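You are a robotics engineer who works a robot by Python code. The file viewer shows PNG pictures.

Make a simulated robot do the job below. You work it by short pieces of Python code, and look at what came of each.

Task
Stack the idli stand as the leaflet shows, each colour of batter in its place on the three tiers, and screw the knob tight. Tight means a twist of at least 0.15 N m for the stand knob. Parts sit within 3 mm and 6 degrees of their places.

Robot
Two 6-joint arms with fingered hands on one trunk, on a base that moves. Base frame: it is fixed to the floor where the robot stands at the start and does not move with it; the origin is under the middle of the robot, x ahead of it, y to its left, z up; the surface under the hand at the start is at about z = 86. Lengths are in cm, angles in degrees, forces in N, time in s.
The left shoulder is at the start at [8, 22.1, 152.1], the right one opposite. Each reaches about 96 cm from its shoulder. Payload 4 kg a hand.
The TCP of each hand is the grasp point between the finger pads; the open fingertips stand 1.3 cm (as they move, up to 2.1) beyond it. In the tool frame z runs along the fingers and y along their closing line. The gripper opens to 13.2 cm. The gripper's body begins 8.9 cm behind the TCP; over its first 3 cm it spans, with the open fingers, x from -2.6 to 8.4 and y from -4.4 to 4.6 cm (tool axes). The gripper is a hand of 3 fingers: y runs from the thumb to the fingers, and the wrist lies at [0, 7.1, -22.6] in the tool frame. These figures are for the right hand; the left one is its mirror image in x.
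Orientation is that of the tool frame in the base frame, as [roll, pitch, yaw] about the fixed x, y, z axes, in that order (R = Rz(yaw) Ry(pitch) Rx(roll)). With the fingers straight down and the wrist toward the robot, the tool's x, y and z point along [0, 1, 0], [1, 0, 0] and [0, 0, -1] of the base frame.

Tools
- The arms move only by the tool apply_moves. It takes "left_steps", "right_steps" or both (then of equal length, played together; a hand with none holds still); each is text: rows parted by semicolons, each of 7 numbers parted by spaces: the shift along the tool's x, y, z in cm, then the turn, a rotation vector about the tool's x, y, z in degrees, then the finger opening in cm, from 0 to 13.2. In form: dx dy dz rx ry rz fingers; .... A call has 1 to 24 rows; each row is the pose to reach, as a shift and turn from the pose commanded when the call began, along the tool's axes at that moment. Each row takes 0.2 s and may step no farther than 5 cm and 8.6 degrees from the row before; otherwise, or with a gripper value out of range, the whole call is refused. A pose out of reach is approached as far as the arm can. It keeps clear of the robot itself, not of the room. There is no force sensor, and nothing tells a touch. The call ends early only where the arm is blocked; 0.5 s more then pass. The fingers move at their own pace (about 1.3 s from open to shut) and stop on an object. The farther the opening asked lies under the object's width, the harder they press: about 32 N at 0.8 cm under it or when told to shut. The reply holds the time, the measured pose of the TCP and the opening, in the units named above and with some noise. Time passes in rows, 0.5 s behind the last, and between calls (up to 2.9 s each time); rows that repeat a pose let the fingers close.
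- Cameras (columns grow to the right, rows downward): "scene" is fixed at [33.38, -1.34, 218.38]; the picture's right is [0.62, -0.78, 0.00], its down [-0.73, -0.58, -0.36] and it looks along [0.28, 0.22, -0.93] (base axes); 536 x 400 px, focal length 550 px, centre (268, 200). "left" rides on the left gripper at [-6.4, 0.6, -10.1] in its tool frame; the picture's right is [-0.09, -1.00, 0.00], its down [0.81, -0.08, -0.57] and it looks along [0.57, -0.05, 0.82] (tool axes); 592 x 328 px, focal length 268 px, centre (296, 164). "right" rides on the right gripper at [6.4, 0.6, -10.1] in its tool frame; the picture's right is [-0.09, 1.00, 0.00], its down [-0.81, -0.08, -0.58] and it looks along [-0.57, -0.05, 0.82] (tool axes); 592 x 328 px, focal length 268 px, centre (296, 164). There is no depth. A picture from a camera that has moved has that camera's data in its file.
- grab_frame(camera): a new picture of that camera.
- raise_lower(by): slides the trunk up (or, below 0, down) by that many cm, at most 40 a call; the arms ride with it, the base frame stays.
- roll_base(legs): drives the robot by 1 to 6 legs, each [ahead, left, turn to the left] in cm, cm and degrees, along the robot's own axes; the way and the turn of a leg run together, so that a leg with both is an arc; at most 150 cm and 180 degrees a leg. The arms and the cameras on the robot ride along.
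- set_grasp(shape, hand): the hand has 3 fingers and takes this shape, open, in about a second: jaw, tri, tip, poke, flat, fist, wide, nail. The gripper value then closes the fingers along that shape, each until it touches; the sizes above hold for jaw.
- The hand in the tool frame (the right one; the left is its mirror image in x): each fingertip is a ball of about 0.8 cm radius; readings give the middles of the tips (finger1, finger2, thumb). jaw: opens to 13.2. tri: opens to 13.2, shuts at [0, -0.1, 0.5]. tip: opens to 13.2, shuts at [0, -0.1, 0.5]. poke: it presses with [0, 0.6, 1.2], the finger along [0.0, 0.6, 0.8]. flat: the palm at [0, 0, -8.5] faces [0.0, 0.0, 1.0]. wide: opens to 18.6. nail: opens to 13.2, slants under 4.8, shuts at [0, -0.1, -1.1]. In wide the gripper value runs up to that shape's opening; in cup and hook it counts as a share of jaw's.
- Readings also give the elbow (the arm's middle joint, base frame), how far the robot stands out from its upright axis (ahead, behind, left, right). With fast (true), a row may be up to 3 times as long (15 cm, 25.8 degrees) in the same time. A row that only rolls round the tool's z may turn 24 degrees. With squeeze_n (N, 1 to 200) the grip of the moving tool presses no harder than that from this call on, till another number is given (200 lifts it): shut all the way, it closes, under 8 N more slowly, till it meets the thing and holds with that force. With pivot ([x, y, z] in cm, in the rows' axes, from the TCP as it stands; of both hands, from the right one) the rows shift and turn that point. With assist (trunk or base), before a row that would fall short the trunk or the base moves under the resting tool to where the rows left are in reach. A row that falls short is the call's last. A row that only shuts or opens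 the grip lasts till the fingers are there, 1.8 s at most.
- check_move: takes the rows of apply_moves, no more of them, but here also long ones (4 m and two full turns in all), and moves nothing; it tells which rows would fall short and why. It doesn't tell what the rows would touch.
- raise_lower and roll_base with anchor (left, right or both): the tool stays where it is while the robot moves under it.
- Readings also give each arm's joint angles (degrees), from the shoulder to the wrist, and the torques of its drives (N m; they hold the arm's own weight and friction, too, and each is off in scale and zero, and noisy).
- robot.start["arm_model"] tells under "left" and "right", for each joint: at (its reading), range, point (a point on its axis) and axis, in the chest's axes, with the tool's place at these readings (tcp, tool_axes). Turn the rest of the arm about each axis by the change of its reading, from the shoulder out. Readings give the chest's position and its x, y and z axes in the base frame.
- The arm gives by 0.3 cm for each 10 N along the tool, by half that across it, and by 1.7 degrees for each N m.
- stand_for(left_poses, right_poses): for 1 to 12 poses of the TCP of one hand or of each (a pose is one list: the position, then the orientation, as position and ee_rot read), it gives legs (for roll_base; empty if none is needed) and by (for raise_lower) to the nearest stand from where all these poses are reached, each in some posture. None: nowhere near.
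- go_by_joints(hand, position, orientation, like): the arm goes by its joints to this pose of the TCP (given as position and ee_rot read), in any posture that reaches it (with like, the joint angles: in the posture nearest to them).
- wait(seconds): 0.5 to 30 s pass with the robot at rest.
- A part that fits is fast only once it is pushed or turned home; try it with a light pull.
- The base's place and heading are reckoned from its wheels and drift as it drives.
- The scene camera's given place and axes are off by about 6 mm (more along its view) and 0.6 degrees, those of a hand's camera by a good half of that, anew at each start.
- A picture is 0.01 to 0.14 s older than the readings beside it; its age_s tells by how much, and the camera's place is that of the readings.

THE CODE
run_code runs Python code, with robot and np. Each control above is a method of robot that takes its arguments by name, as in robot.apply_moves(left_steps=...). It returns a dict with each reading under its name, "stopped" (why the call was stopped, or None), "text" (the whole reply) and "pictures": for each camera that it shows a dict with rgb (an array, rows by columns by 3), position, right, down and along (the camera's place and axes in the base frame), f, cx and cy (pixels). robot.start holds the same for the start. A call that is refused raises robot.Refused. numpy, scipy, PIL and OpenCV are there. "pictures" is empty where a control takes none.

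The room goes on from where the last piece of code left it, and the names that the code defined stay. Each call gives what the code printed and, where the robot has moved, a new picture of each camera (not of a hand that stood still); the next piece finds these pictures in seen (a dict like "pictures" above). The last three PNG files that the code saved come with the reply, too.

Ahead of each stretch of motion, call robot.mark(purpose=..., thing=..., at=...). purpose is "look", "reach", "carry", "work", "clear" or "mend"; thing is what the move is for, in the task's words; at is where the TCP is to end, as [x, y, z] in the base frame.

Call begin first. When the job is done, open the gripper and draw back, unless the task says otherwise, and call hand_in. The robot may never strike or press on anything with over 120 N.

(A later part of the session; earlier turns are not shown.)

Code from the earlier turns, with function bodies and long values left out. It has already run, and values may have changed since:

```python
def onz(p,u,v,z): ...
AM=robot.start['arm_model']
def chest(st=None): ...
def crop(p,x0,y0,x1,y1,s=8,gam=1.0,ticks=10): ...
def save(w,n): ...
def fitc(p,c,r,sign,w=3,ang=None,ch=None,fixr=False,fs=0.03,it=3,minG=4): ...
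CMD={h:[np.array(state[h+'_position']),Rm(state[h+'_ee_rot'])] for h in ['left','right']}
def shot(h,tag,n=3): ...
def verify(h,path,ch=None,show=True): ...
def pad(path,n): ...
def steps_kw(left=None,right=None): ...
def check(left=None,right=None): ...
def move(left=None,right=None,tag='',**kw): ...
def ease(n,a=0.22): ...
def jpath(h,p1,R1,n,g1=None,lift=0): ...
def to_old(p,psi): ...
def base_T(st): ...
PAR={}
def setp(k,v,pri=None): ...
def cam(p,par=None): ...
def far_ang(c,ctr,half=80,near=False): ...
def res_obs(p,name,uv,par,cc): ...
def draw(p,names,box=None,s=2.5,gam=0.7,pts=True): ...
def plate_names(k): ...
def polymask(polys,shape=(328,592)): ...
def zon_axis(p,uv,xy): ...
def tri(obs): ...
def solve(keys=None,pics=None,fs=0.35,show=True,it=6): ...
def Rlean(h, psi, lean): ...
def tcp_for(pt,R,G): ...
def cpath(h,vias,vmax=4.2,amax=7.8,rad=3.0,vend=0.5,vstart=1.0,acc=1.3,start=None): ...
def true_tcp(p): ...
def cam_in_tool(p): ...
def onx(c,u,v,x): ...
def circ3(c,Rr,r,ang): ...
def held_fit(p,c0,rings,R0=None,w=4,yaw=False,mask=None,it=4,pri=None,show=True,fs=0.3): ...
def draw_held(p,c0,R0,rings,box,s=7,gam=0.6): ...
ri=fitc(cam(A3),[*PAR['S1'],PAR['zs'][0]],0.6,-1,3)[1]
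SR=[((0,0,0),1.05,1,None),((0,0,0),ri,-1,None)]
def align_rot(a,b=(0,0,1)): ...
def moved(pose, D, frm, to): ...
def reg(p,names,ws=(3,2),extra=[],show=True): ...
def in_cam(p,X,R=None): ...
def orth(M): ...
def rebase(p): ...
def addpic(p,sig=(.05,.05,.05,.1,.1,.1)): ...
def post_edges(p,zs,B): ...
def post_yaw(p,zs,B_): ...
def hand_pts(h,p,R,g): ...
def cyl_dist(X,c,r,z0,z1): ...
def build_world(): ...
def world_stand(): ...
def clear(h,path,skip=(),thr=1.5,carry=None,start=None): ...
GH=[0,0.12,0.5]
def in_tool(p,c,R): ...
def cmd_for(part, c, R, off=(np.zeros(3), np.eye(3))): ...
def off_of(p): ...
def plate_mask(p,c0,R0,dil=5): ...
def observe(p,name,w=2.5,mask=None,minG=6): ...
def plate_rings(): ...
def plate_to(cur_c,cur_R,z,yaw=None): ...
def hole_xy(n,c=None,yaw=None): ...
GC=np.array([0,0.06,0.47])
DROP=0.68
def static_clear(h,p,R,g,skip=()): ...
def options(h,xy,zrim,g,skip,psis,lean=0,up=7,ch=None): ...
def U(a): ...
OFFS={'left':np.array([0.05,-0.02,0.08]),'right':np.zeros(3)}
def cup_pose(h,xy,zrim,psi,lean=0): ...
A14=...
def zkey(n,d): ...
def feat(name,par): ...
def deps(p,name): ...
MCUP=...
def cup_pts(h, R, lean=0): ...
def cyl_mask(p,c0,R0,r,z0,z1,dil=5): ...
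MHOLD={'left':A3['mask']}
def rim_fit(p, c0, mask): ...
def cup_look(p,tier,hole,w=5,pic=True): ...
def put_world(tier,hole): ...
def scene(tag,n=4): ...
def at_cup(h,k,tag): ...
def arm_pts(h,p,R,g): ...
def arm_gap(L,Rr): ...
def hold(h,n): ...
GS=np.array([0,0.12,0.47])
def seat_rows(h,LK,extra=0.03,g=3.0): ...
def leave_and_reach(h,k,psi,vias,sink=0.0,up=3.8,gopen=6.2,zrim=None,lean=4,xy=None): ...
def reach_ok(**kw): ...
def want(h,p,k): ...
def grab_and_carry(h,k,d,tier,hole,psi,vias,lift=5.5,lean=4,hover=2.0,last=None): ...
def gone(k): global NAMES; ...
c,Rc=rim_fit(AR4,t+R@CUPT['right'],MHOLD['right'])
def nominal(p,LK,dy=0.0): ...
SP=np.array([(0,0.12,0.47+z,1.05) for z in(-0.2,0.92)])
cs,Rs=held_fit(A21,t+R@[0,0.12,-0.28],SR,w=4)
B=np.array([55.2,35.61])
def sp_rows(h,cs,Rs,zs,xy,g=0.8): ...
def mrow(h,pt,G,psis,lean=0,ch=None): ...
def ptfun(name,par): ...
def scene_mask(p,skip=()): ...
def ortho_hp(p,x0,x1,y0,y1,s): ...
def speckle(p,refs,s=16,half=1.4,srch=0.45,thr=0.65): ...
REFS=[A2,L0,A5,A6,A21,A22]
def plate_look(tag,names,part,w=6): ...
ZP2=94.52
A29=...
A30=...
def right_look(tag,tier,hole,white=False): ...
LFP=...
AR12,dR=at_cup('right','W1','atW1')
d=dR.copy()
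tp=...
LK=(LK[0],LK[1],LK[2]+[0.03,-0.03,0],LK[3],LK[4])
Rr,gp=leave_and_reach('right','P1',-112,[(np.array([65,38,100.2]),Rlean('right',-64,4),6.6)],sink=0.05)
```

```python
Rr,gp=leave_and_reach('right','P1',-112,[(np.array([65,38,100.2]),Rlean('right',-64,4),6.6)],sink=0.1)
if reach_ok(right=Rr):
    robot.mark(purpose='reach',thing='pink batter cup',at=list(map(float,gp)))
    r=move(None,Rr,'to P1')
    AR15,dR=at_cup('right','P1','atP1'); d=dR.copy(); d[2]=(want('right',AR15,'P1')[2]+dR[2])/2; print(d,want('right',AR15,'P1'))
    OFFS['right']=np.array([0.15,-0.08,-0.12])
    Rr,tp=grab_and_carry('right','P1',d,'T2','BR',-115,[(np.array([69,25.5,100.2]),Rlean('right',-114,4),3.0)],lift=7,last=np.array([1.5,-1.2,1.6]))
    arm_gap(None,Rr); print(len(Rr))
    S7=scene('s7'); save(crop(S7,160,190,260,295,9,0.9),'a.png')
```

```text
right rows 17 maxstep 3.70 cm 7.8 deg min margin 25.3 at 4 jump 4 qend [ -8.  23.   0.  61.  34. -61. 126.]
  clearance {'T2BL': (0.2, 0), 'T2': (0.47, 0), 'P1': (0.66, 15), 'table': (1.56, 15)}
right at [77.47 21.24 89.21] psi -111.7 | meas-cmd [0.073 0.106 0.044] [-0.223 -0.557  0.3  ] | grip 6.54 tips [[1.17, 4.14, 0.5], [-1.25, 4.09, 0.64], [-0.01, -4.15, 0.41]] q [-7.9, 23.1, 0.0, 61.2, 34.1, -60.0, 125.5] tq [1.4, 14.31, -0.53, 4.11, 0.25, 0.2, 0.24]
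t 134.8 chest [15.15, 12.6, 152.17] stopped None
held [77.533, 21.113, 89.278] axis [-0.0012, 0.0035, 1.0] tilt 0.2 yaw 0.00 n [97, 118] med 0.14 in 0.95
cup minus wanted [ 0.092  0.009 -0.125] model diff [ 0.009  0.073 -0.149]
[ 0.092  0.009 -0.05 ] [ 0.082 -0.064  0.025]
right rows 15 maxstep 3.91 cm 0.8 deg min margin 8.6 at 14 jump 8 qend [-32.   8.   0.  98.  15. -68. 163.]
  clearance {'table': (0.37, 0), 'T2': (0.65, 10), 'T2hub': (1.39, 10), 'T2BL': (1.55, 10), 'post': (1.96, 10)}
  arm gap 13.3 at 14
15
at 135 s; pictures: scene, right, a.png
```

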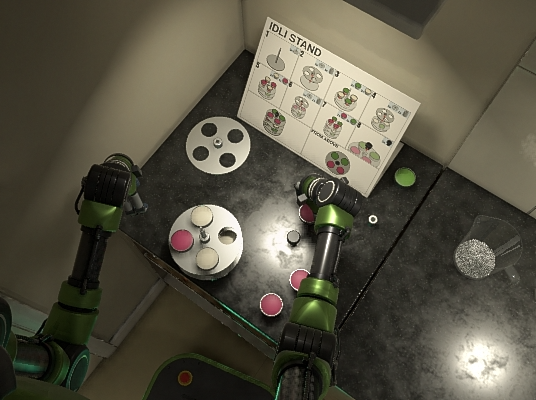

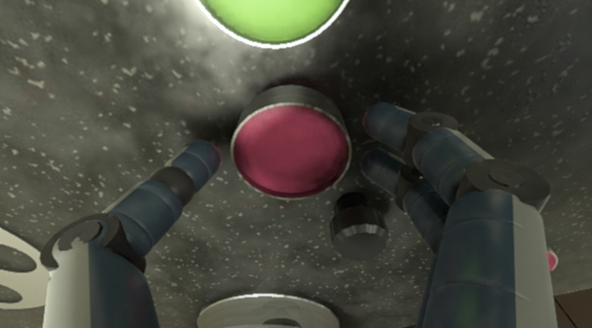

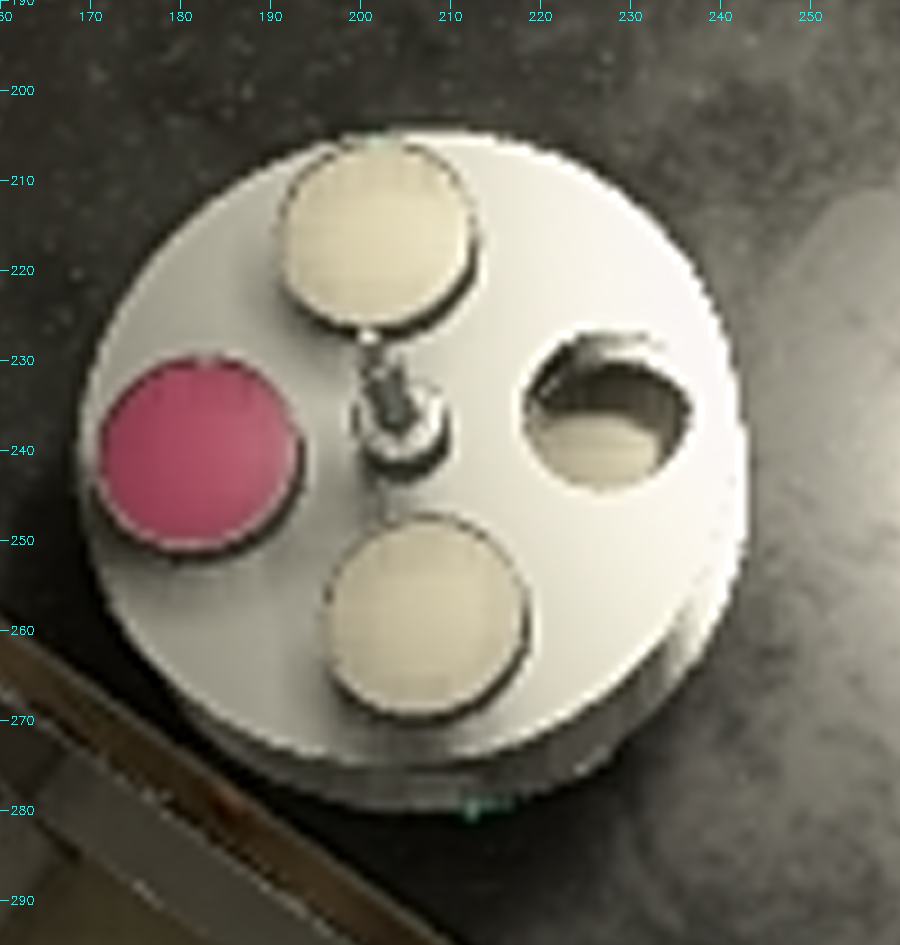

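```python
if reach_ok(right=Rr):
    robot.mark(purpose='carry',thing='pink batter cup',at=list(map(float,tp-[0,0,2.0])))
    r=move(None,Rr,'P1 to BR',squeeze_n=8); gone('P1')
    AR16,LK=right_look('P1pre','T2','BR')
```

```text
right at [59.08 32.11 98.  ] psi -115.0 | meas-cmd [ 0.124  0.031 -0.209] [-0.121 -0.495 -0.007] | grip 4.66 tips [[1.14, 3.22, 0.48], [-1.26, 3.16, 0.46], [0.03, -3.13, 0.36]] q [-32.1, 7.6, 0.0, 97.5, 14.8, -67.4, 162.8] tq [1.06, 10.21, -0.53, 4.26, 0.19, 0.71, 0.25]
t 139.4 chest [15.08, 12.6, 152.14] stopped None
held [58.857, 31.999, 98.24] axis [-0.0334, -0.0065, 0.9994] tilt 2.0 yaw -0.03 n [56, 24] med 0.24 in 0.89
held [55.208, 35.722, 94.614] axis [-0.0202, 0.0187, 0.9996] tilt 1.6 yaw 46.12 n [90, 27] med 0.15 in 0.82
hole [59.027 32.049 94.76 ] foot-hole [-0.063 -0.029  0.282] cup in tool [-0.161  0.183 -0.149] meas off [ 0.115  0.023 -0.127]
nominal foot-hole [ 0.02  -0.075  0.344]
using fit
at 139 s; pictures: scene, right, a.png
```

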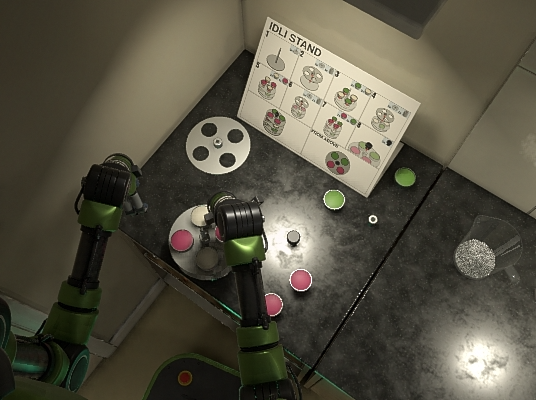

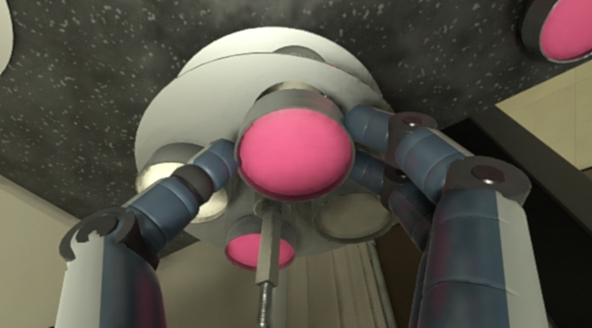

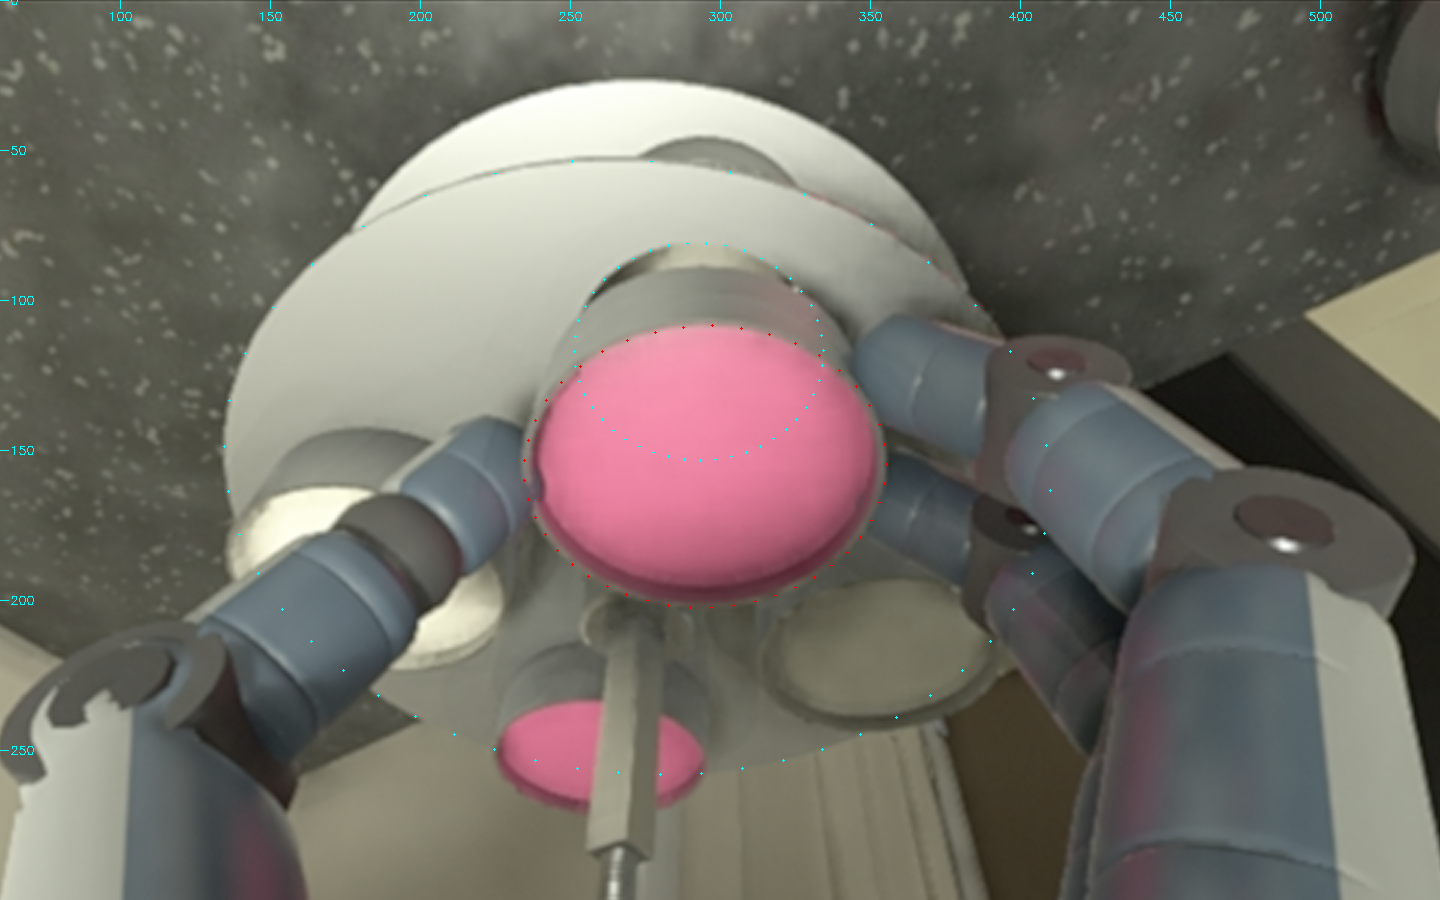

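```python
LK=nominal(AR16,LK,0.04)
r=move(None,seat_rows('right',LK,extra=-0.15),'P1 seat')
AR17,LK2=right_look('P1seat','T2','BR',True); put_world('T2','BR')
mrow('right',[*PAR['S3'],88.2],GS,range(-140,-55,5)); mrow('right',[*B,105.9],GS,range(-120,-25,5))
p0,R0=CMD['right']; p0=p0-[0,0,0.08]; RS=Rlean('right',-100,0); OFFS['right']=np.array([0.15,-0.02,0.05])
gs=tcp_for([*PAR['S3'],PAR['zs'][0]-0.8],RS,GS)-OFFS['right']
rel=[(p0,R0,5.5),(p0,R0,6.1)]
Rr=rel+cpath('right',[(p0+[0,0,3.8],R0,6.1,2.0),(np.array([66,26,100]),Rlean('right',-110,3),5.8),(gs+[-0.3,0.3,6],RS,4.4),(gs,RS,4.4,1.6)],start=rel[-1],rad=1.9)
verify('right',Rr); clear('right',Rr[1:],thr=2,start=Rr[1]); print(len(Rr))
```

```text
nominal foot-hole [ 0.011 -0.093  0.344]
right at [59.13 32.27 96.28] psi -114.9 | meas-cmd [ 0.19   0.078 -0.003] [ 0.1   -0.365  0.118] | grip 4.66 tips [[1.14, 3.22, 0.48], [-1.26, 3.16, 0.46], [0.03, -3.13, 0.36]] q [-32.5, 7.6, 0.0, 94.3, 14.5, -64.5, 162.3] tq [0.69, 9.41, -0.52, 4.17, 0.1, 0.64, 0.33]
t 141.1 chest [15.07, 12.59, 152.14] stopped None
held [58.886, 32.133, 96.383] axis [-0.0223, -0.0004, 0.9998] tilt 1.3 yaw -0.02 n [77, 31] med 0.30 in 0.85
held [55.182, 35.648, 94.643] axis [0.0008, -0.0068, 1.0] tilt 0.4 yaw 49.88 n [84, 0] med 0.16 in 0.93
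hole [59.236 32.233 94.617] foot-hole [-0.278 -0.099 -1.433] cup in tool [-0.145  0.179 -0.18 ] meas off [ 0.145  0.046 -0.088]
nominal foot-hole [-0.16  -0.147 -1.399]
using nominal
-140:32 -135:39 -130:45 -125:50 -120:49 -115:47 -110:44 -105:42 -100:39 -95:36 -90:32 -85:27 -80:21 -75:-- -70:-- -65:-- -60:--
-120:-6 -115:-1 -110:5 -105:10 -100:15 -95:19 -90:24 -85:29 -80:27 -75:24 -70:22 -65:20 -60:17 -55:14 -50:12 -45:9 -40:6 -35:4 -30:1
right rows 18 maxstep 4.17 cm 2.1 deg min margin 8.3 at 3 jump 7 qend [  8.  34.   0.  41.  41. -68.  94.]
  clearance {'T2': (0.32, 0), 'T2BR': (0.35, 0), 'T2BL': (0.37, 0), 'table': (0.99, 16), 'S3': (1.22, 15), 'T2FR': (1.8, 0)}
18
at 141 s; pictures: scene, right, a.png
```

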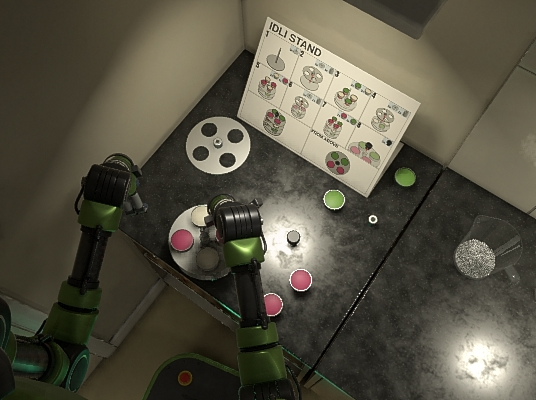

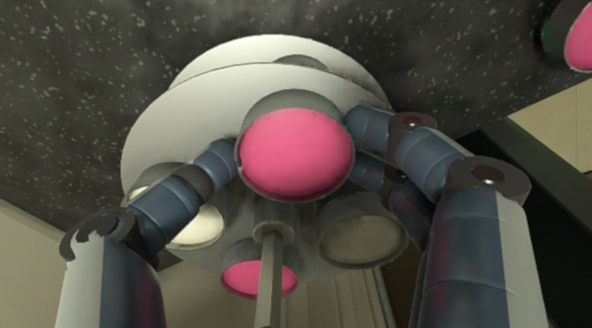

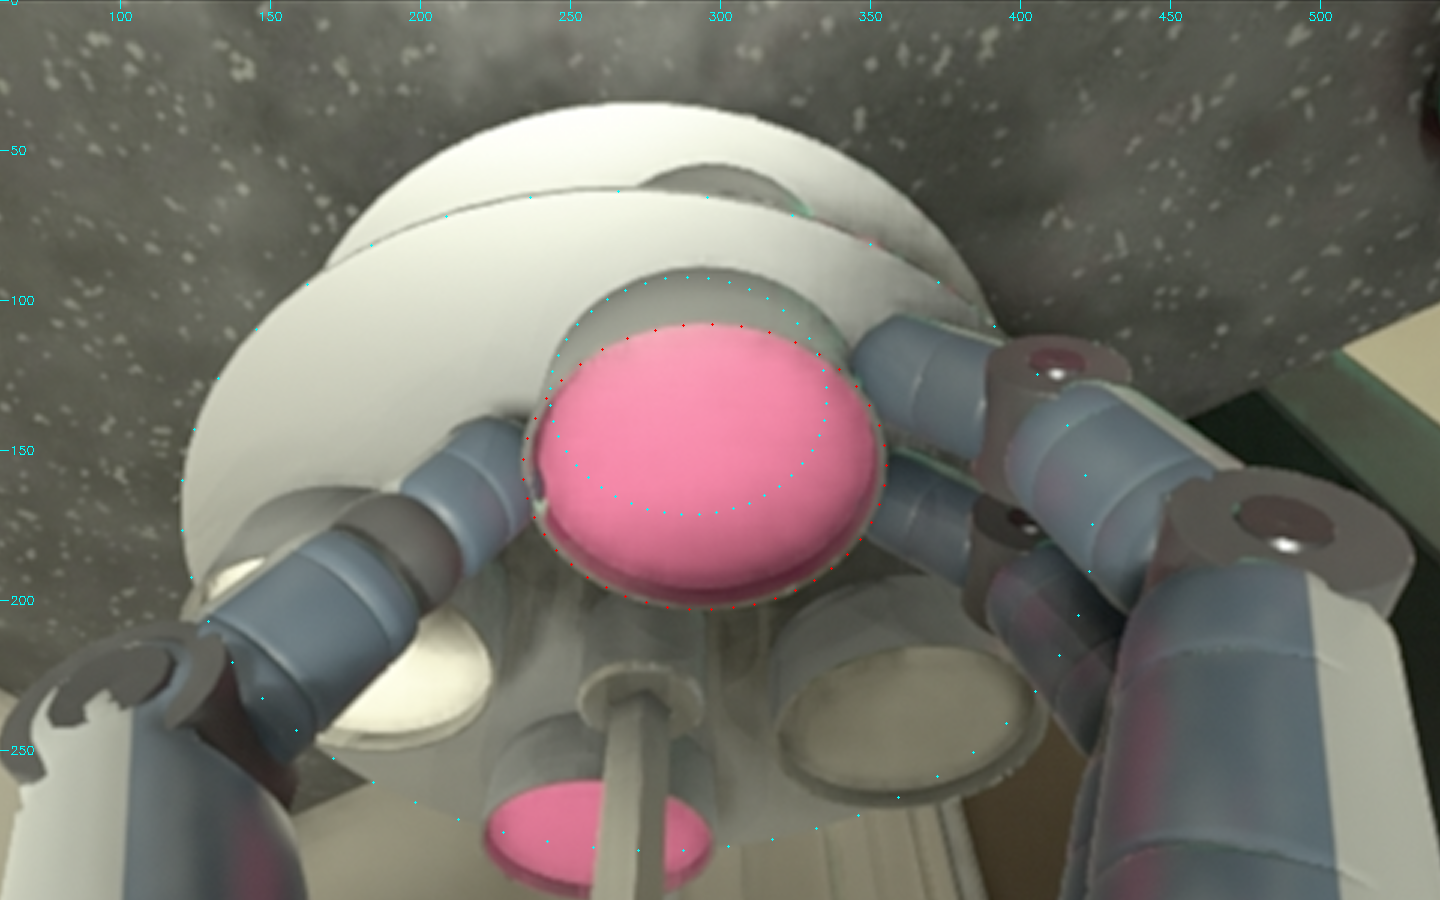

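```python
if reach_ok(right=Rr):
    robot.mark(purpose='reach',thing='third spacer',at=list(map(float,gs)))
    r=move(None,Rr,'to S3')
    AR18=shot('right','atS3'); addpic(AR18); AR18['mask']=MHOLD['right']
    cS,RS_=held_fit(AR18,[*PAR['S3'],PAR['zs'][0]],SR,w=5); t,R=true_tcp(AR18); dS=cS-[0,0,0.8]-(t+R@GS); print('spacer minus wanted',dS,cS-np.r_[PAR['S3'],PAR['zs'][0]])
    S8=scene('s8'); save(crop(S8,160,190,260,295,9,0.9),'a.png')
    save(draw_held(AR18,cS,RS_,SR,(200,80,400,220),6),'b.png')
```

```text
right at [86.13  7.68 88.53] psi -100.0 | meas-cmd [0.211 0.031 0.012] [-0.052 -0.295  0.   ] | grip 4.47 tips [[1.27, 2.93, 0.49], [-1.2, 3.02, 0.47], [0.03, -3.13, 0.36]] q [8.1, 34.9, 0.0, 40.5, 41.5, -67.3, 93.4] tq [0.73, 16.01, -0.78, 3.71, 0.25, -0.03, 0.34]
t 146.8 chest [15.16, 12.49, 152.14] stopped None
held [86.034, 7.488, 88.944] axis [-0.0004, -0.0063, 1.0] tilt 0.4 yaw -0.00 n [88, 52] med 0.15 in 0.96
spacer minus wanted [-0.054 -0.057  0.092] [-0.014 -0.022  0.046]
at 147 s; pictures: scene, right, a.png, b.png
```

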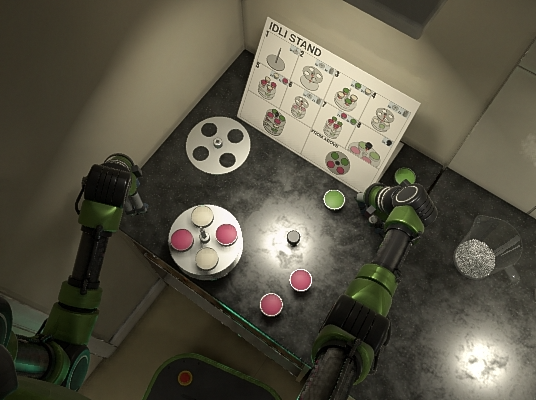

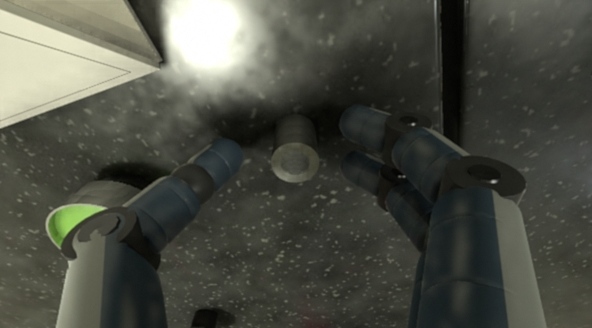

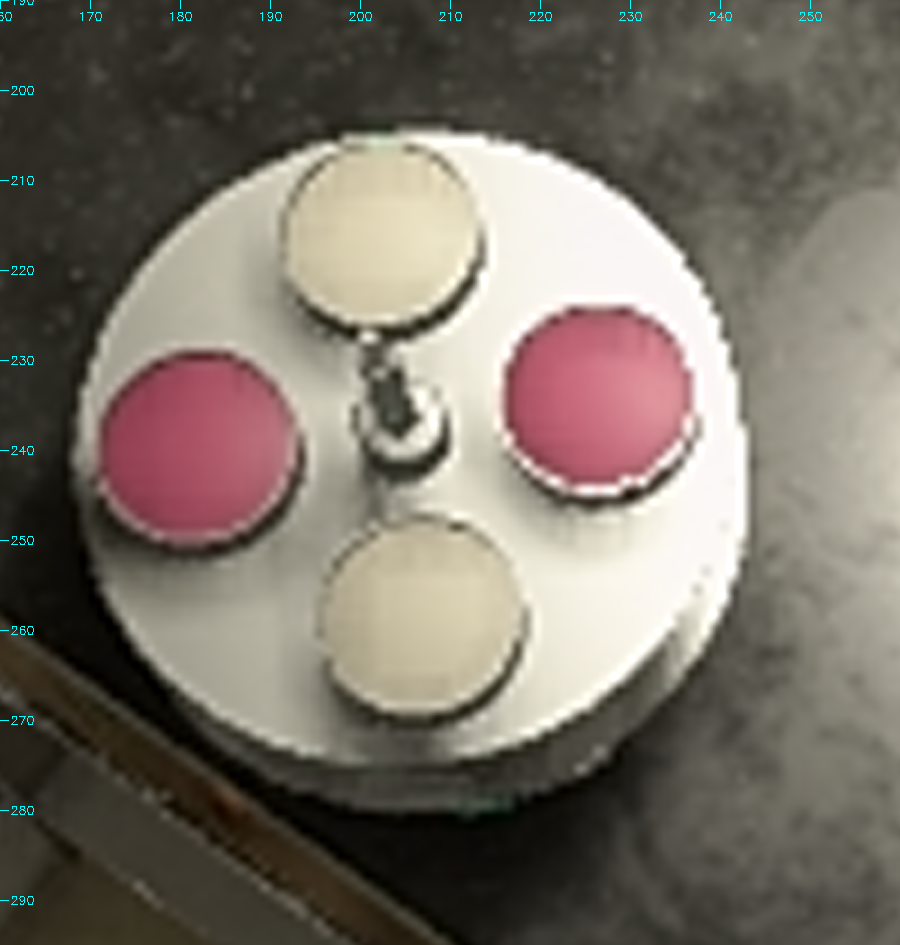

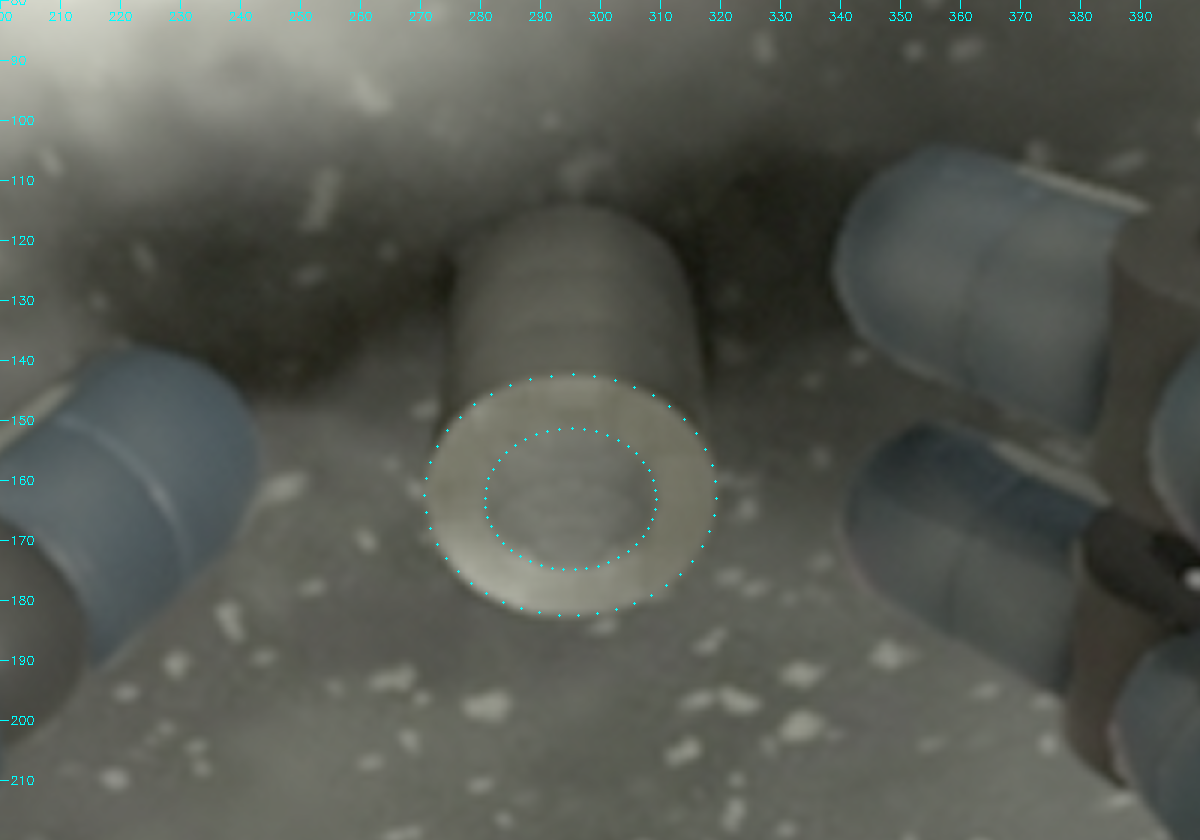

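```python
p0,R0=CMD['right']; p1=p0+dS*[0.8,0.8,0.5]
cl=[(p1,R0,3.2),(p1,R0,2.3),(p1,R0,0.8),(p1,R0,0.8),(p1,R0,0.8)]
RS2=Rlean('right',-84,0); OFFS['right']=np.array([0.1,-0.03,-0.18])
over=tcp_for([*B,104.1+1.92],RS2,GS)-OFFS['right']
Rr=cl+cpath('right',[(p1+[-0.5,0.3,5],R0,0.8),(np.array([68,24,106.6]),RS2,0.8),(over+[1.2,-1.1,0.7],RS2,0.8),(over,RS2,0.8,1.2)],start=cl[-1],rad=4)
verify('right',Rr); clear('right',Rr[5:],skip=['S3'],carry=(1.6,SP),thr=2.5,start=cl[-1]); arm_gap(None,Rr); print(len(Rr))
if reach_ok(right=Rr):
    robot.mark(purpose='carry',thing='third spacer',at=[float(over[0]),float(over[1]),98.9])
    r=move(None,Rr,'S3 over post',squeeze_n=10); gone('S3')
    AR19=shot('right','S3over'); addpic(AR19)
    save(crop(AR19,0,0,592,328,2.5,0.8,50),'a.png'); save(crop(AR19,240,40,350,200,7,0.9),'b.png')
```

```text
right rows 20 maxstep 4.14 cm 2.5 deg min margin 19.5 at 13 jump 10 qend [-37.  14.   0. 104.  26. -87. 143.]
  clearance {'table': (0.47, 0), 'stud': (0.98, 14)}
  arm gap 5.1 at 19
20
right at [ 55.15  35.9  106.46] psi -84.1 | meas-cmd [ 0.063  0.141 -0.21 ] [-0.189 -0.12  -0.1  ] | grip 1.26 tips [[1.21, 1.4, 0.42], [-1.23, 1.6, 0.53], [-0.03, -1.38, 0.31]] q [-36.9, 13.8, 0.0, 104.0, 26.1, -86.8, 142.3] tq [1.53, 11.17, -0.49, 3.73, 0.28, 0.59, 0.26]
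t 152.9 chest [14.99, 12.77, 152.12] stopped None
at 153 s; pictures: scene, right, a.png, b.png
```

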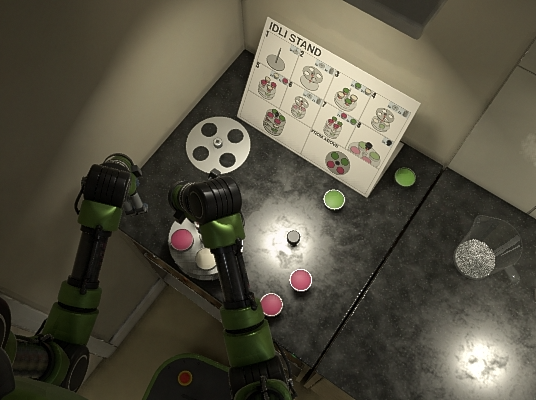

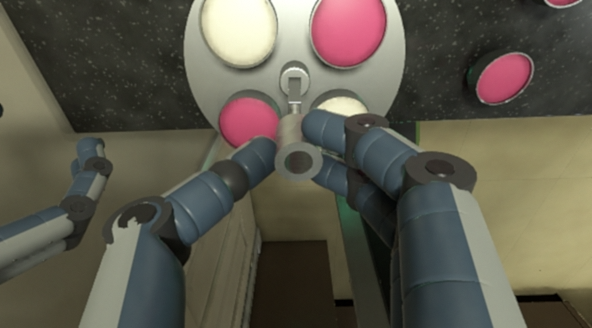

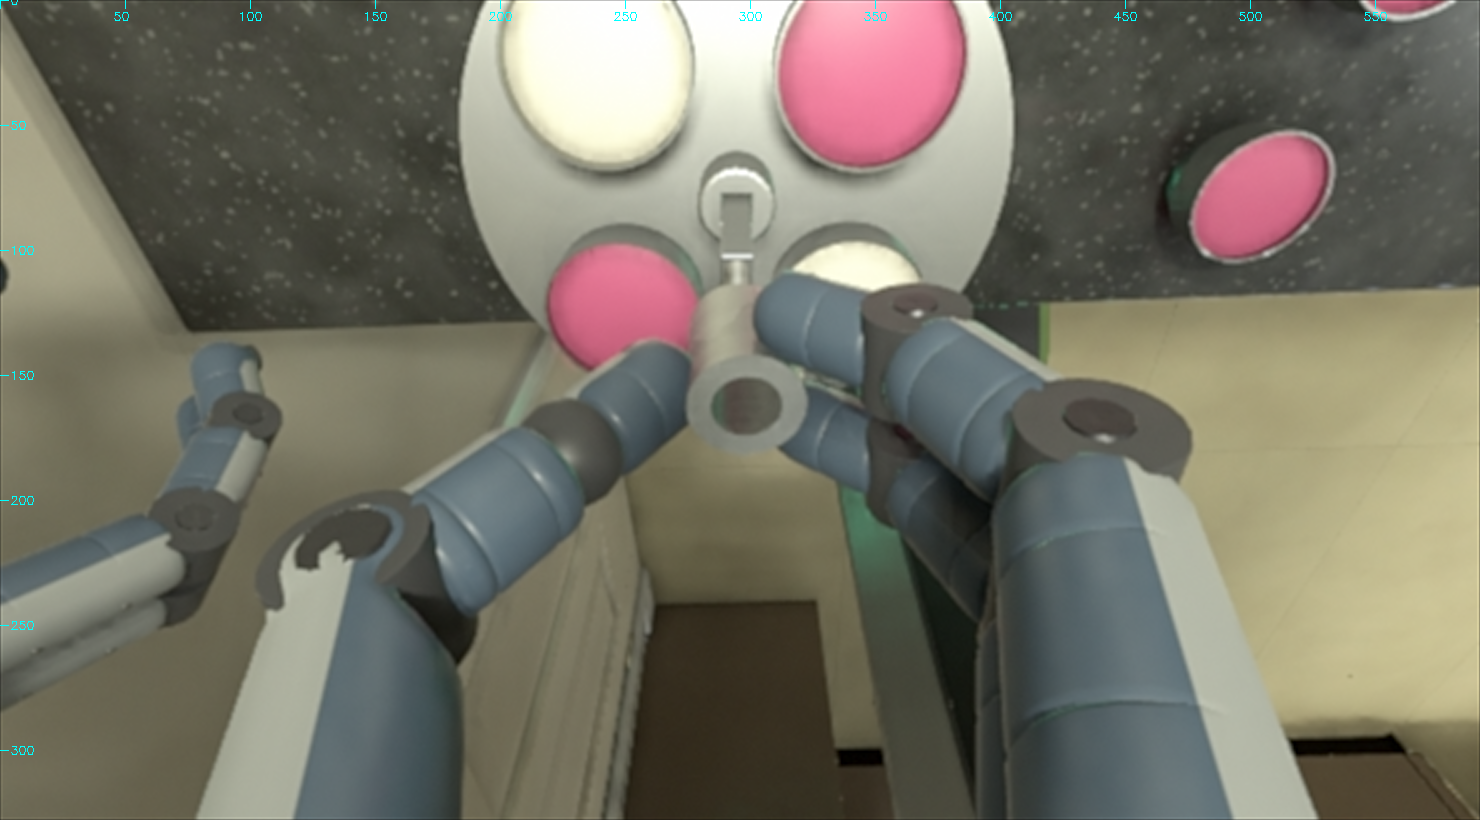

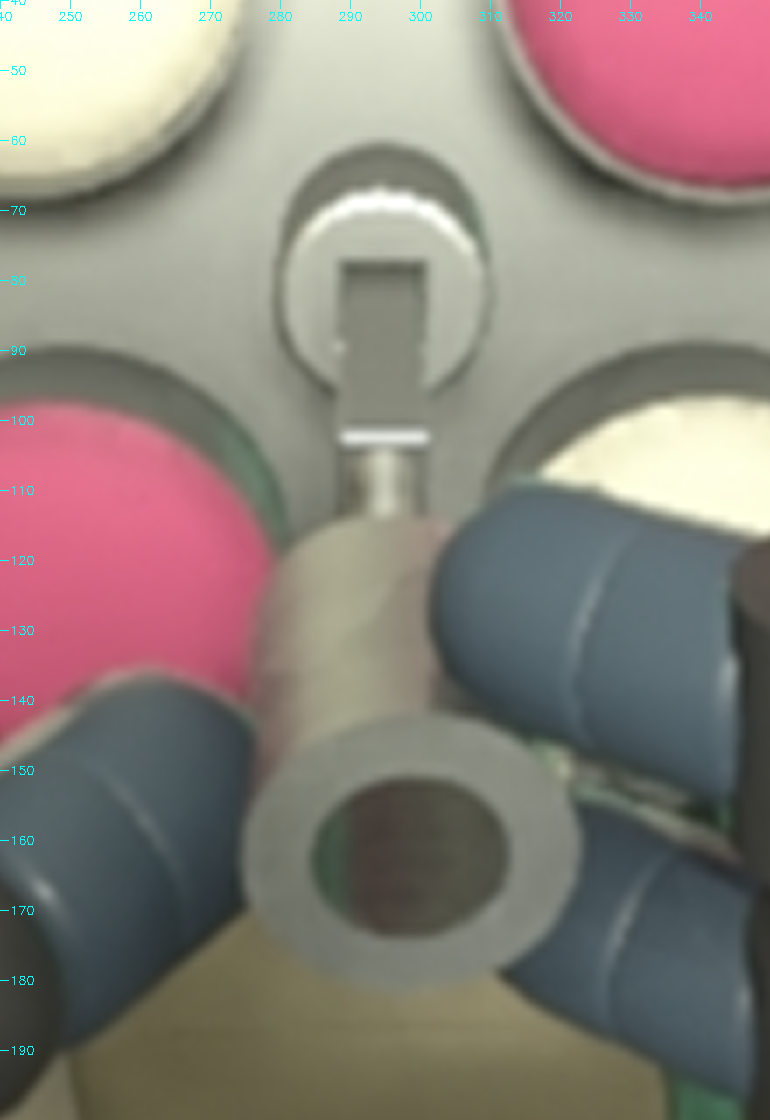

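```python
MNR=polymask([[(75,328),(108,245),(100,220),(125,197),(165,195),(210,168),(255,135),(275,130),(280,112),(318,108),(390,112),(400,140),(450,152),(478,175),(530,328),(385,328),(388,245),(345,205),(312,182),(280,182),(240,200),(192,250),(185,328)]])
AR19['mask']=MNR
for p in (A14,A29): p['world']={}; p['mask']=MCUP['left']
for k in range(3):
    for n in [('cup','P4'),('cup','P3')]: observe(AR19,n,2.5)
    speckle(AR19,REFS+[A30],half=1.2,thr=0.55); solve(['d_rightS3over'],[AR19],show=(k==2))
t,R=true_tcp(AR19)
SRr=[((0,0,0),1.05,0,None),((0,0,0),ri,-1,None)]
cs,Rs=held_fit(AR19,t+R@[0,0.2,-0.33],SRr,w=4)
cs,Rs=held_fit(AR19,cs,SRr+[((0,0,-2.72),1.05,1,np.radians(np.linspace(-10,50,20)))],Rs,w=2)
c=cam(AR19); print('foot',cs-2.72*Rs[:,2],in_tool(AR19,cs,Rs)[0],off_of(AR19)[0])
print('top edge',onz(c,295.0,102.2,101.28)[:2]-0.38*U(1.8)[:2],'hub hole edge',onz(c,294.5,77.2,96.43)[:2]-0.445*U(1.8)[:2])
print('T2',fitc(c,[*B,94.53],8.7,1,3)[:4],'hub',fitc(c,[*B,96.4],1.1,1,3)[:4])
save(draw_held(AR19,cs,Rs,SRr+[((0,0,-2.72),1.05,1,None)],(250,60,340,200),8,0.9),'a.png')
```

```text
Traceback (most recent call last):
  File "code87", line 7, in <module>
    speckle(AR19,REFS+[A30],half=1.2,thr=0.55); solve(['d_rightS3over'],[AR19],show=(k==2))
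    ~~~~~~~^^^^^^^^^^^^^^^^^^^^^^^^^^^^^^^^^^^
  File "code66", line 23, in speckle
    b,okb=ortho_hp(q,x0,x1,y0,y1,s)
          ~~~~~~~~^^^^^^^^^^^^^^^^^
  File "code66", line 16, in ortho_hp
    ok=cv2.remap((~scene_mask(p)).astype(np.uint8),uv[...,0]-.5,uv[...,1]-.5,cv2.INTER_NEAREST,borderValue=0)>0
                   ~~~~~~~~~~^^^
  File "code66", line 5, in scene_mask
    m=p.get('mask2',p['mask']).copy()
                    ~^^^^^^^^
KeyError: 'mask'
at 153 s; pictures: none, as the robot has not moved
```

```python
for k in range(3):
    for n in [('cup','P4'),('cup','P3')]: observe(AR19,n,2.5)
    speckle(AR19,REFS,half=1.2,thr=0.55); solve(['d_rightS3over'],[AR19],show=(k==2))
t,R=true_tcp(AR19)
SRr=[((0,0,0),1.05,0,None),((0,0,0),ri,-1,None)]
cs,Rs=held_fit(AR19,t+R@[0,0.2,-0.33],SRr,w=4)
cs,Rs=held_fit(AR19,cs,SRr+[((0,0,-2.72),1.05,1,np.radians(np.linspace(-10,50,20)))],Rs,w=2)
c=cam(AR19); print('foot',cs-2.72*Rs[:,2],in_tool(AR19,cs,Rs)[0],off_of(AR19)[0])
print('top edge',onz(c,295.0,102.2,101.28)[:2]-0.38*U(1.8)[:2],'hub hole edge',onz(c,294.5,77.2,96.43)[:2]-0.445*U(1.8)[:2])
print('T2',fitc(c,[*B,94.53],8.7,1,3)[:4],'hub',fitc(c,[*B,96.4],1.1,1,3)[:4])
save(draw_held(AR19,cs,Rs,SRr+[((0,0,-2.72),1.05,1,None)],(250,60,340,200),8,0.9),'a.png')
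```

```text
speckle 31 of 31 median shift [0.077 0.115] spread [0.016 0.032]
speckle 30 of 30 median shift [0.004 0.006] spread [0.008 0.01 ]
speckle 30 of 30 median shift [0.003 0.005] spread [0.008 0.011]
d_rightS3over [-0.034, -0.084, 0.077, 0.026, -0.001, -0.085] +- [0.03, 0.03, 0.02, 0.05, 0.07, 0.03]
  pic right S3over 103 med 0.22 in 1.00
held [55.102, 35.422, 106.969] axis [-0.0171, -0.0485, 0.9987] tilt 2.9 yaw -0.03 n [61, 90] med 0.12 in 0.97
held [55.1, 35.422, 106.966] axis [-0.0165, -0.044, 0.9989] tilt 2.7 yaw -0.03 n [61, 90, 15] med 0.12 in 0.98
foot [ 55.145  35.542 104.249] [-0.029  0.342 -0.4  ] [ 0.008  0.004 -0.105]
top edge [55.188 35.581] hub hole edge [55.129 35.622]
T2 (array([55.138, 35.62 , 94.53 ]), np.float64(8.761767578214387), np.float64(0.010371983001331131), np.int64(36)) hub (array([55.19 , 35.614, 96.4  ]), np.float64(1.094280661622288), np.float64(0.014343029665673468), np.int64(79))
at 153 s; pictures: a.png
```

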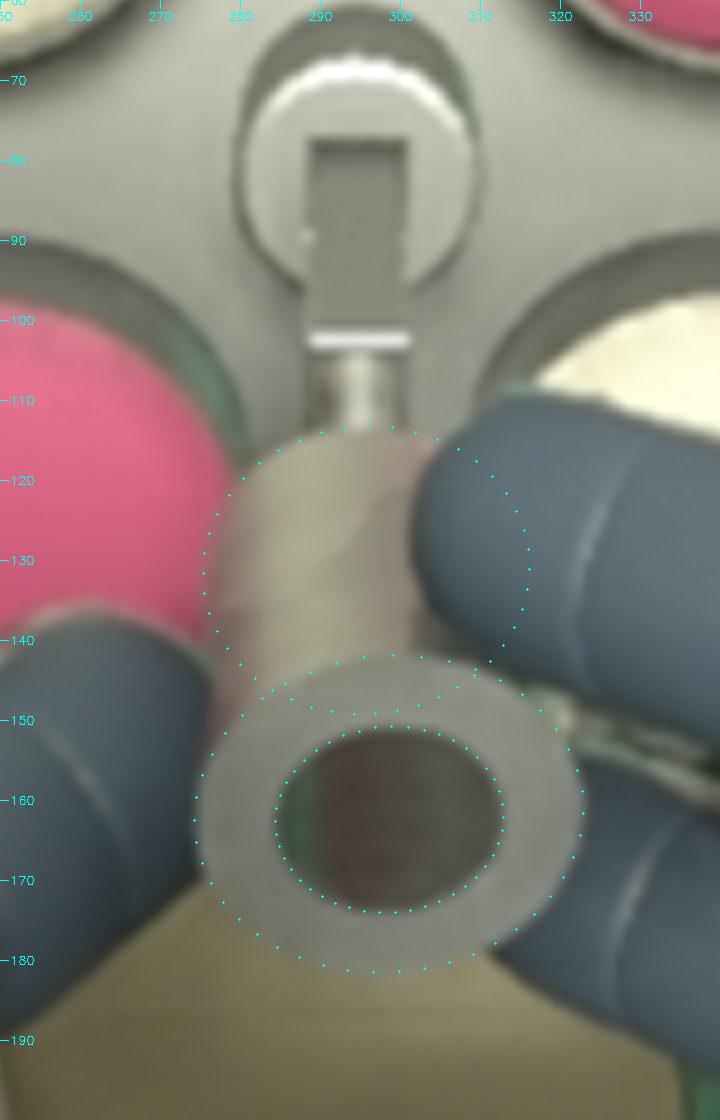

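```python
import inspect
robot.mark(purpose="carry", thing="third spacer", at=[55.1,35.7,98.9])
path=sp_rows('right',cs,Rs,[103.4,102.7,102.0,101.5,101.1,100.7],[55.18,35.60])
verify('right',path); arm_gap(None,path)
r=move(None,path,squeeze_n=3)
AR20=shot('right','20'); addpic(AR20); AR20['mask']=MNR
t,R=true_tcp(AR20)
print(t, in_tool(AR19,cs,Rs))
cs2,Rs2=held_fit(AR20,t+R@in_tool(AR19,cs,Rs)[0],SRr,R@in_tool(AR19,cs,Rs)[1],w=3,mask=None,it=4)
print(in_tool(AR20,cs2,Rs2), 'foot', cs2-2.72*Rs2[:,2])
save(draw_held(AR20,cs2,Rs2,SRr,(220,60,400,260),5,0.7),'a.png')
```

```text
right rows 6 maxstep 0.88 cm 2.7 deg min margin 26.8 at 0 jump 1 qend [-37.  14.   0.  98.  26. -84. 141.]
  arm gap 4.9 at 0
right at [ 55.28  35.89 102.98] psi -84.2 | meas-cmd [ 0.117 -0.034 -0.13 ] [-0.05  -0.41  -0.173] | grip 1.35 tips [[1.21, 1.4, 0.42], [-1.23, 1.6, 0.53], [0.0, -1.52, 0.42]] q [-37.2, 13.7, 0.0, 98.3, 25.2, -83.8, 140.8] tq [1.14, 11.21, -0.64, 3.87, 0.19, 0.53, 0.21]
t 154.5 chest [14.99, 12.78, 152.12] stopped None
[ 55.27   35.853 102.992] (array([-0.029,  0.342, -0.4  ]), array([[ 0.995,  0.101, -0.018],
       [ 0.102, -0.994,  0.045],
       [-0.014, -0.047, -0.999]]))
held [55.263, 35.662, 103.365] axis [-0.0077, 0.0316, 0.9995] tilt 1.9 yaw 0.03 n [62, 83] med 0.13 in 0.98
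(array([-0.031,  0.206, -0.364]), array([[ 0.995,  0.101, -0.018],
       [ 0.102, -0.995,  0.013],
       [-0.017, -0.015, -1.   ]])) foot [ 55.284  35.576 100.647]
at 155 s; pictures: scene, right, a.png
```

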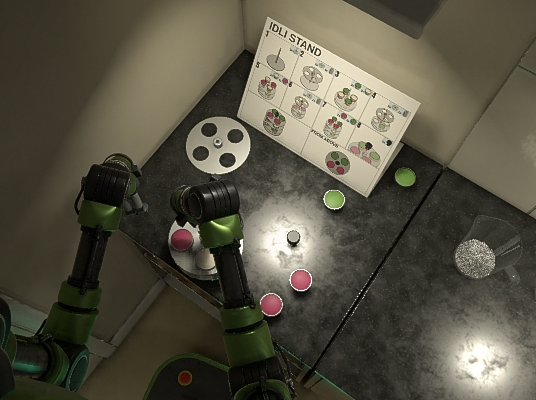

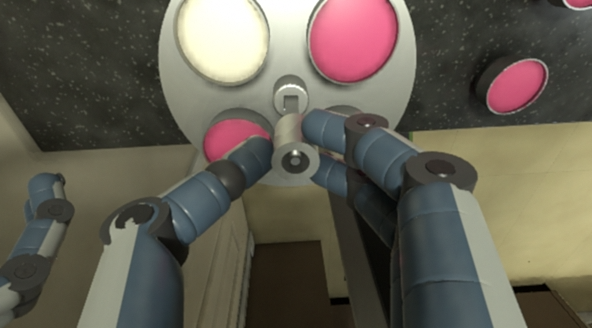

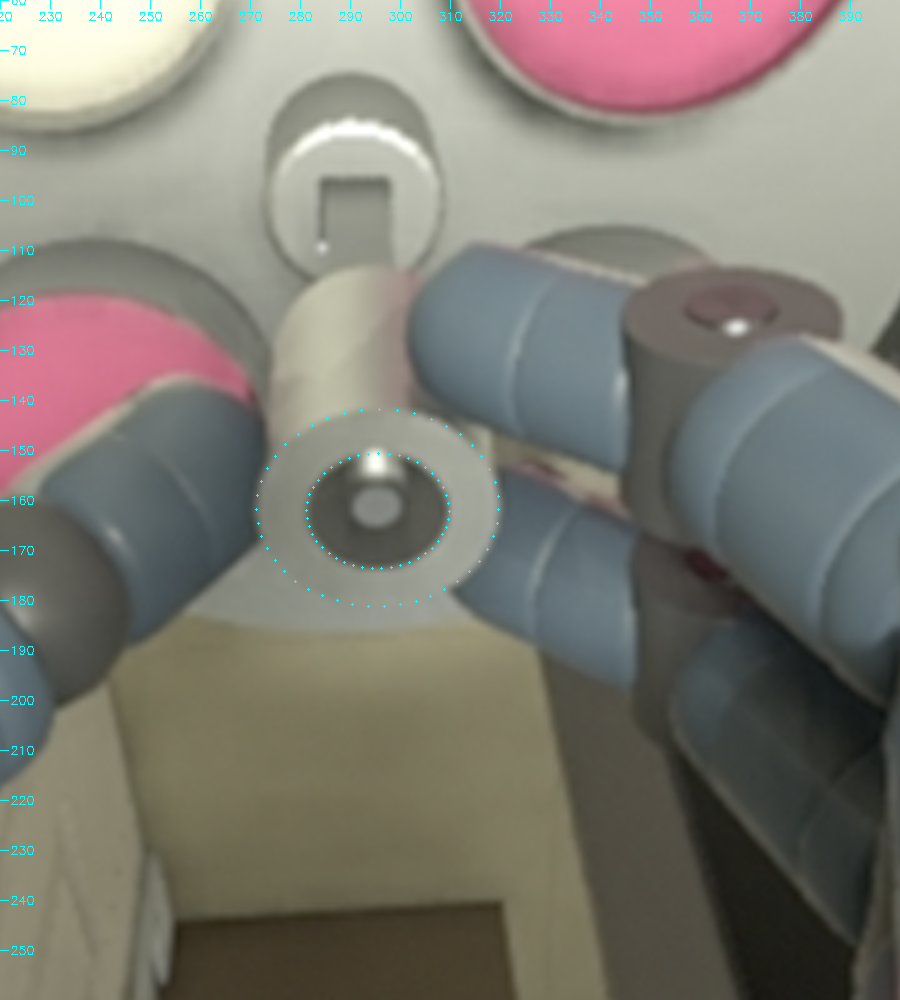

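```python
c0,C0=chest()
print(np.array(AM['right']['range']).tolist(), np.array(AM['left']['range']).tolist())
print(LFP.min(0),LFP.max(0),len(LFP))
for dz in (-14,-17,-20,-23,-26):
    ch=(c0+[0,0,dz],C0)
    print('dz',dz)
    mrow('right',[100.57,7.54,89.43-DROP],GC,range(-180,-115,10),4,ch)
    mrow('right',[100.57,7.54,89.43-DROP+5],GC,range(-180,-115,10),4,ch)
    mrow('left',[79.07,52.66,87.55],GH,range(-160,-95,10),6,ch)
    mrow('left',[79.07,52.66,87.55+6],GH,range(-160,-95,10),6,ch)
```

```text
[[-107.0, 107.0], [-66.0, 124.0], [0.0, 0.0], [2.0, 147.0], [-164.0, 164.0], [-115.0, 115.0], [-172.0, 172.0]] [[-107.0, 107.0], [-66.0, 124.0], [0.0, 0.0], [2.0, 147.0], [-164.0, 164.0], [-115.0, 115.0], [-172.0, 172.0]]
[89.105 12.226 86.206] [110.474  55.104 112.637] 1980
dz -14
-180:7 -170:-7 -160:9 -150:-- -140:-- -130:-- -120:--
-180:6 -170:-8 -160:6 -150:19 -140:25 -130:-- -120:--
-160:-3 -150:10 -140:22 -130:34 -120:45 -110:41 -100:36
-160:-3 -150:9 -140:20 -130:31 -120:38 -110:33 -100:29
dz -17
-180:6 -170:-8 -160:7 -150:21 -140:13 -130:-- -120:--
-180:5 -170:-8 -160:4 -150:17 -140:29 -130:24 -120:--
-160:-3 -150:9 -140:21 -130:32 -120:42 -110:37 -100:32
-160:-2 -150:8 -140:19 -130:29 -120:34 -110:30 -100:25
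dz -20
-180:5 -170:-8 -160:5 -150:18 -140:29 -130:-- -120:--
-180:5 -170:-7 -160:3 -150:15 -140:27 -130:31 -120:17
-160:-3 -150:9 -140:20 -130:31 -120:38 -110:33 -100:29
-160:-2 -150:8 -140:18 -130:28 -120:30 -110:26 -100:22
dz -23
-180:5 -170:-7 -160:4 -150:16 -140:28 -130:27 -120:--
-180:4 -170:-7 -160:2 -150:14 -140:25 -130:36 -120:26
-160:-2 -150:8 -140:19 -130:29 -120:34 -110:30 -100:25
-160:-2 -150:8 -140:17 -130:27 -120:27 -110:23 -100:19
dz -26
-180:5 -170:-7 -160:3 -150:15 -140:26 -130:33 -120:21
-180:4 -170:-7 -160:2 -150:13 -140:23 -130:34 -120:31
-160:-2 -150:8 -140:18 -130:28 -120:30 -110:26 -100:22
-160:-2 -150:7 -140:17 -130:25 -120:23 -110:20 -100:16
at 155 s; pictures: none, as the robot has not moved
```

```python
p0,R0=CMD['right']
path=[(p0-[0,0,d],R0,0.8) for d in (0.7,1.9,3.0,3.75,4.12)]
path+=[(p0-[0,0,4.12],R0,g) for g in (2.6,4.0)]
verify('right',path); clear('right',path,skip=['post','stud'],thr=2.0); arm_gap(None,path)
r=move(None,path)
AR21=shot('right','21'); addpic(AR21); AR21['mask']=MNR
cs3,Rs3=held_fit(AR21,np.array([55.25,35.62,99.17]),SRr,np.eye(3),w=4,mask=None,it=4)
save(draw_held(AR21,cs3,Rs3,SRr,(200,60,400,260),5,0.7),'a.png')
```

```text
right rows 7 maxstep 1.20 cm 0.0 deg min margin 31.4 at 0 jump 2 qend [-37.  12.   0.  93.  26. -79. 138.]
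  clearance {'T2hub': (1.23, 4), 'T2FL': (1.43, 6), 'T2BR': (1.46, 6), 'T2FR': (1.53, 6), 'T2BL': (1.67, 6)}
  arm gap 5.8 at 0
right at [55.38 35.85 98.84] psi -84.2 | meas-cmd [ 0.217 -0.074 -0.15 ] [-0.05  -0.41  -0.173] | grip 4.06 tips [[1.18, 2.66, 0.47], [-1.21, 2.8, 0.44], [-0.03, -2.88, 0.41]] q [-37.1, 12.3, 0.0, 93.0, 25.7, -77.8, 137.8] tq [1.0, 11.74, -0.77, 4.18, 0.2, 0.44, 0.27]
t 157.0 chest [14.99, 12.78, 152.12] stopped None
held [55.254, 35.692, 99.449] axis [-0.0056, -0.0077, 1.0] tilt 0.5 yaw 0.01 n [62, 69] med 0.11 in 0.95
at 157 s; pictures: scene, right, a.png
```

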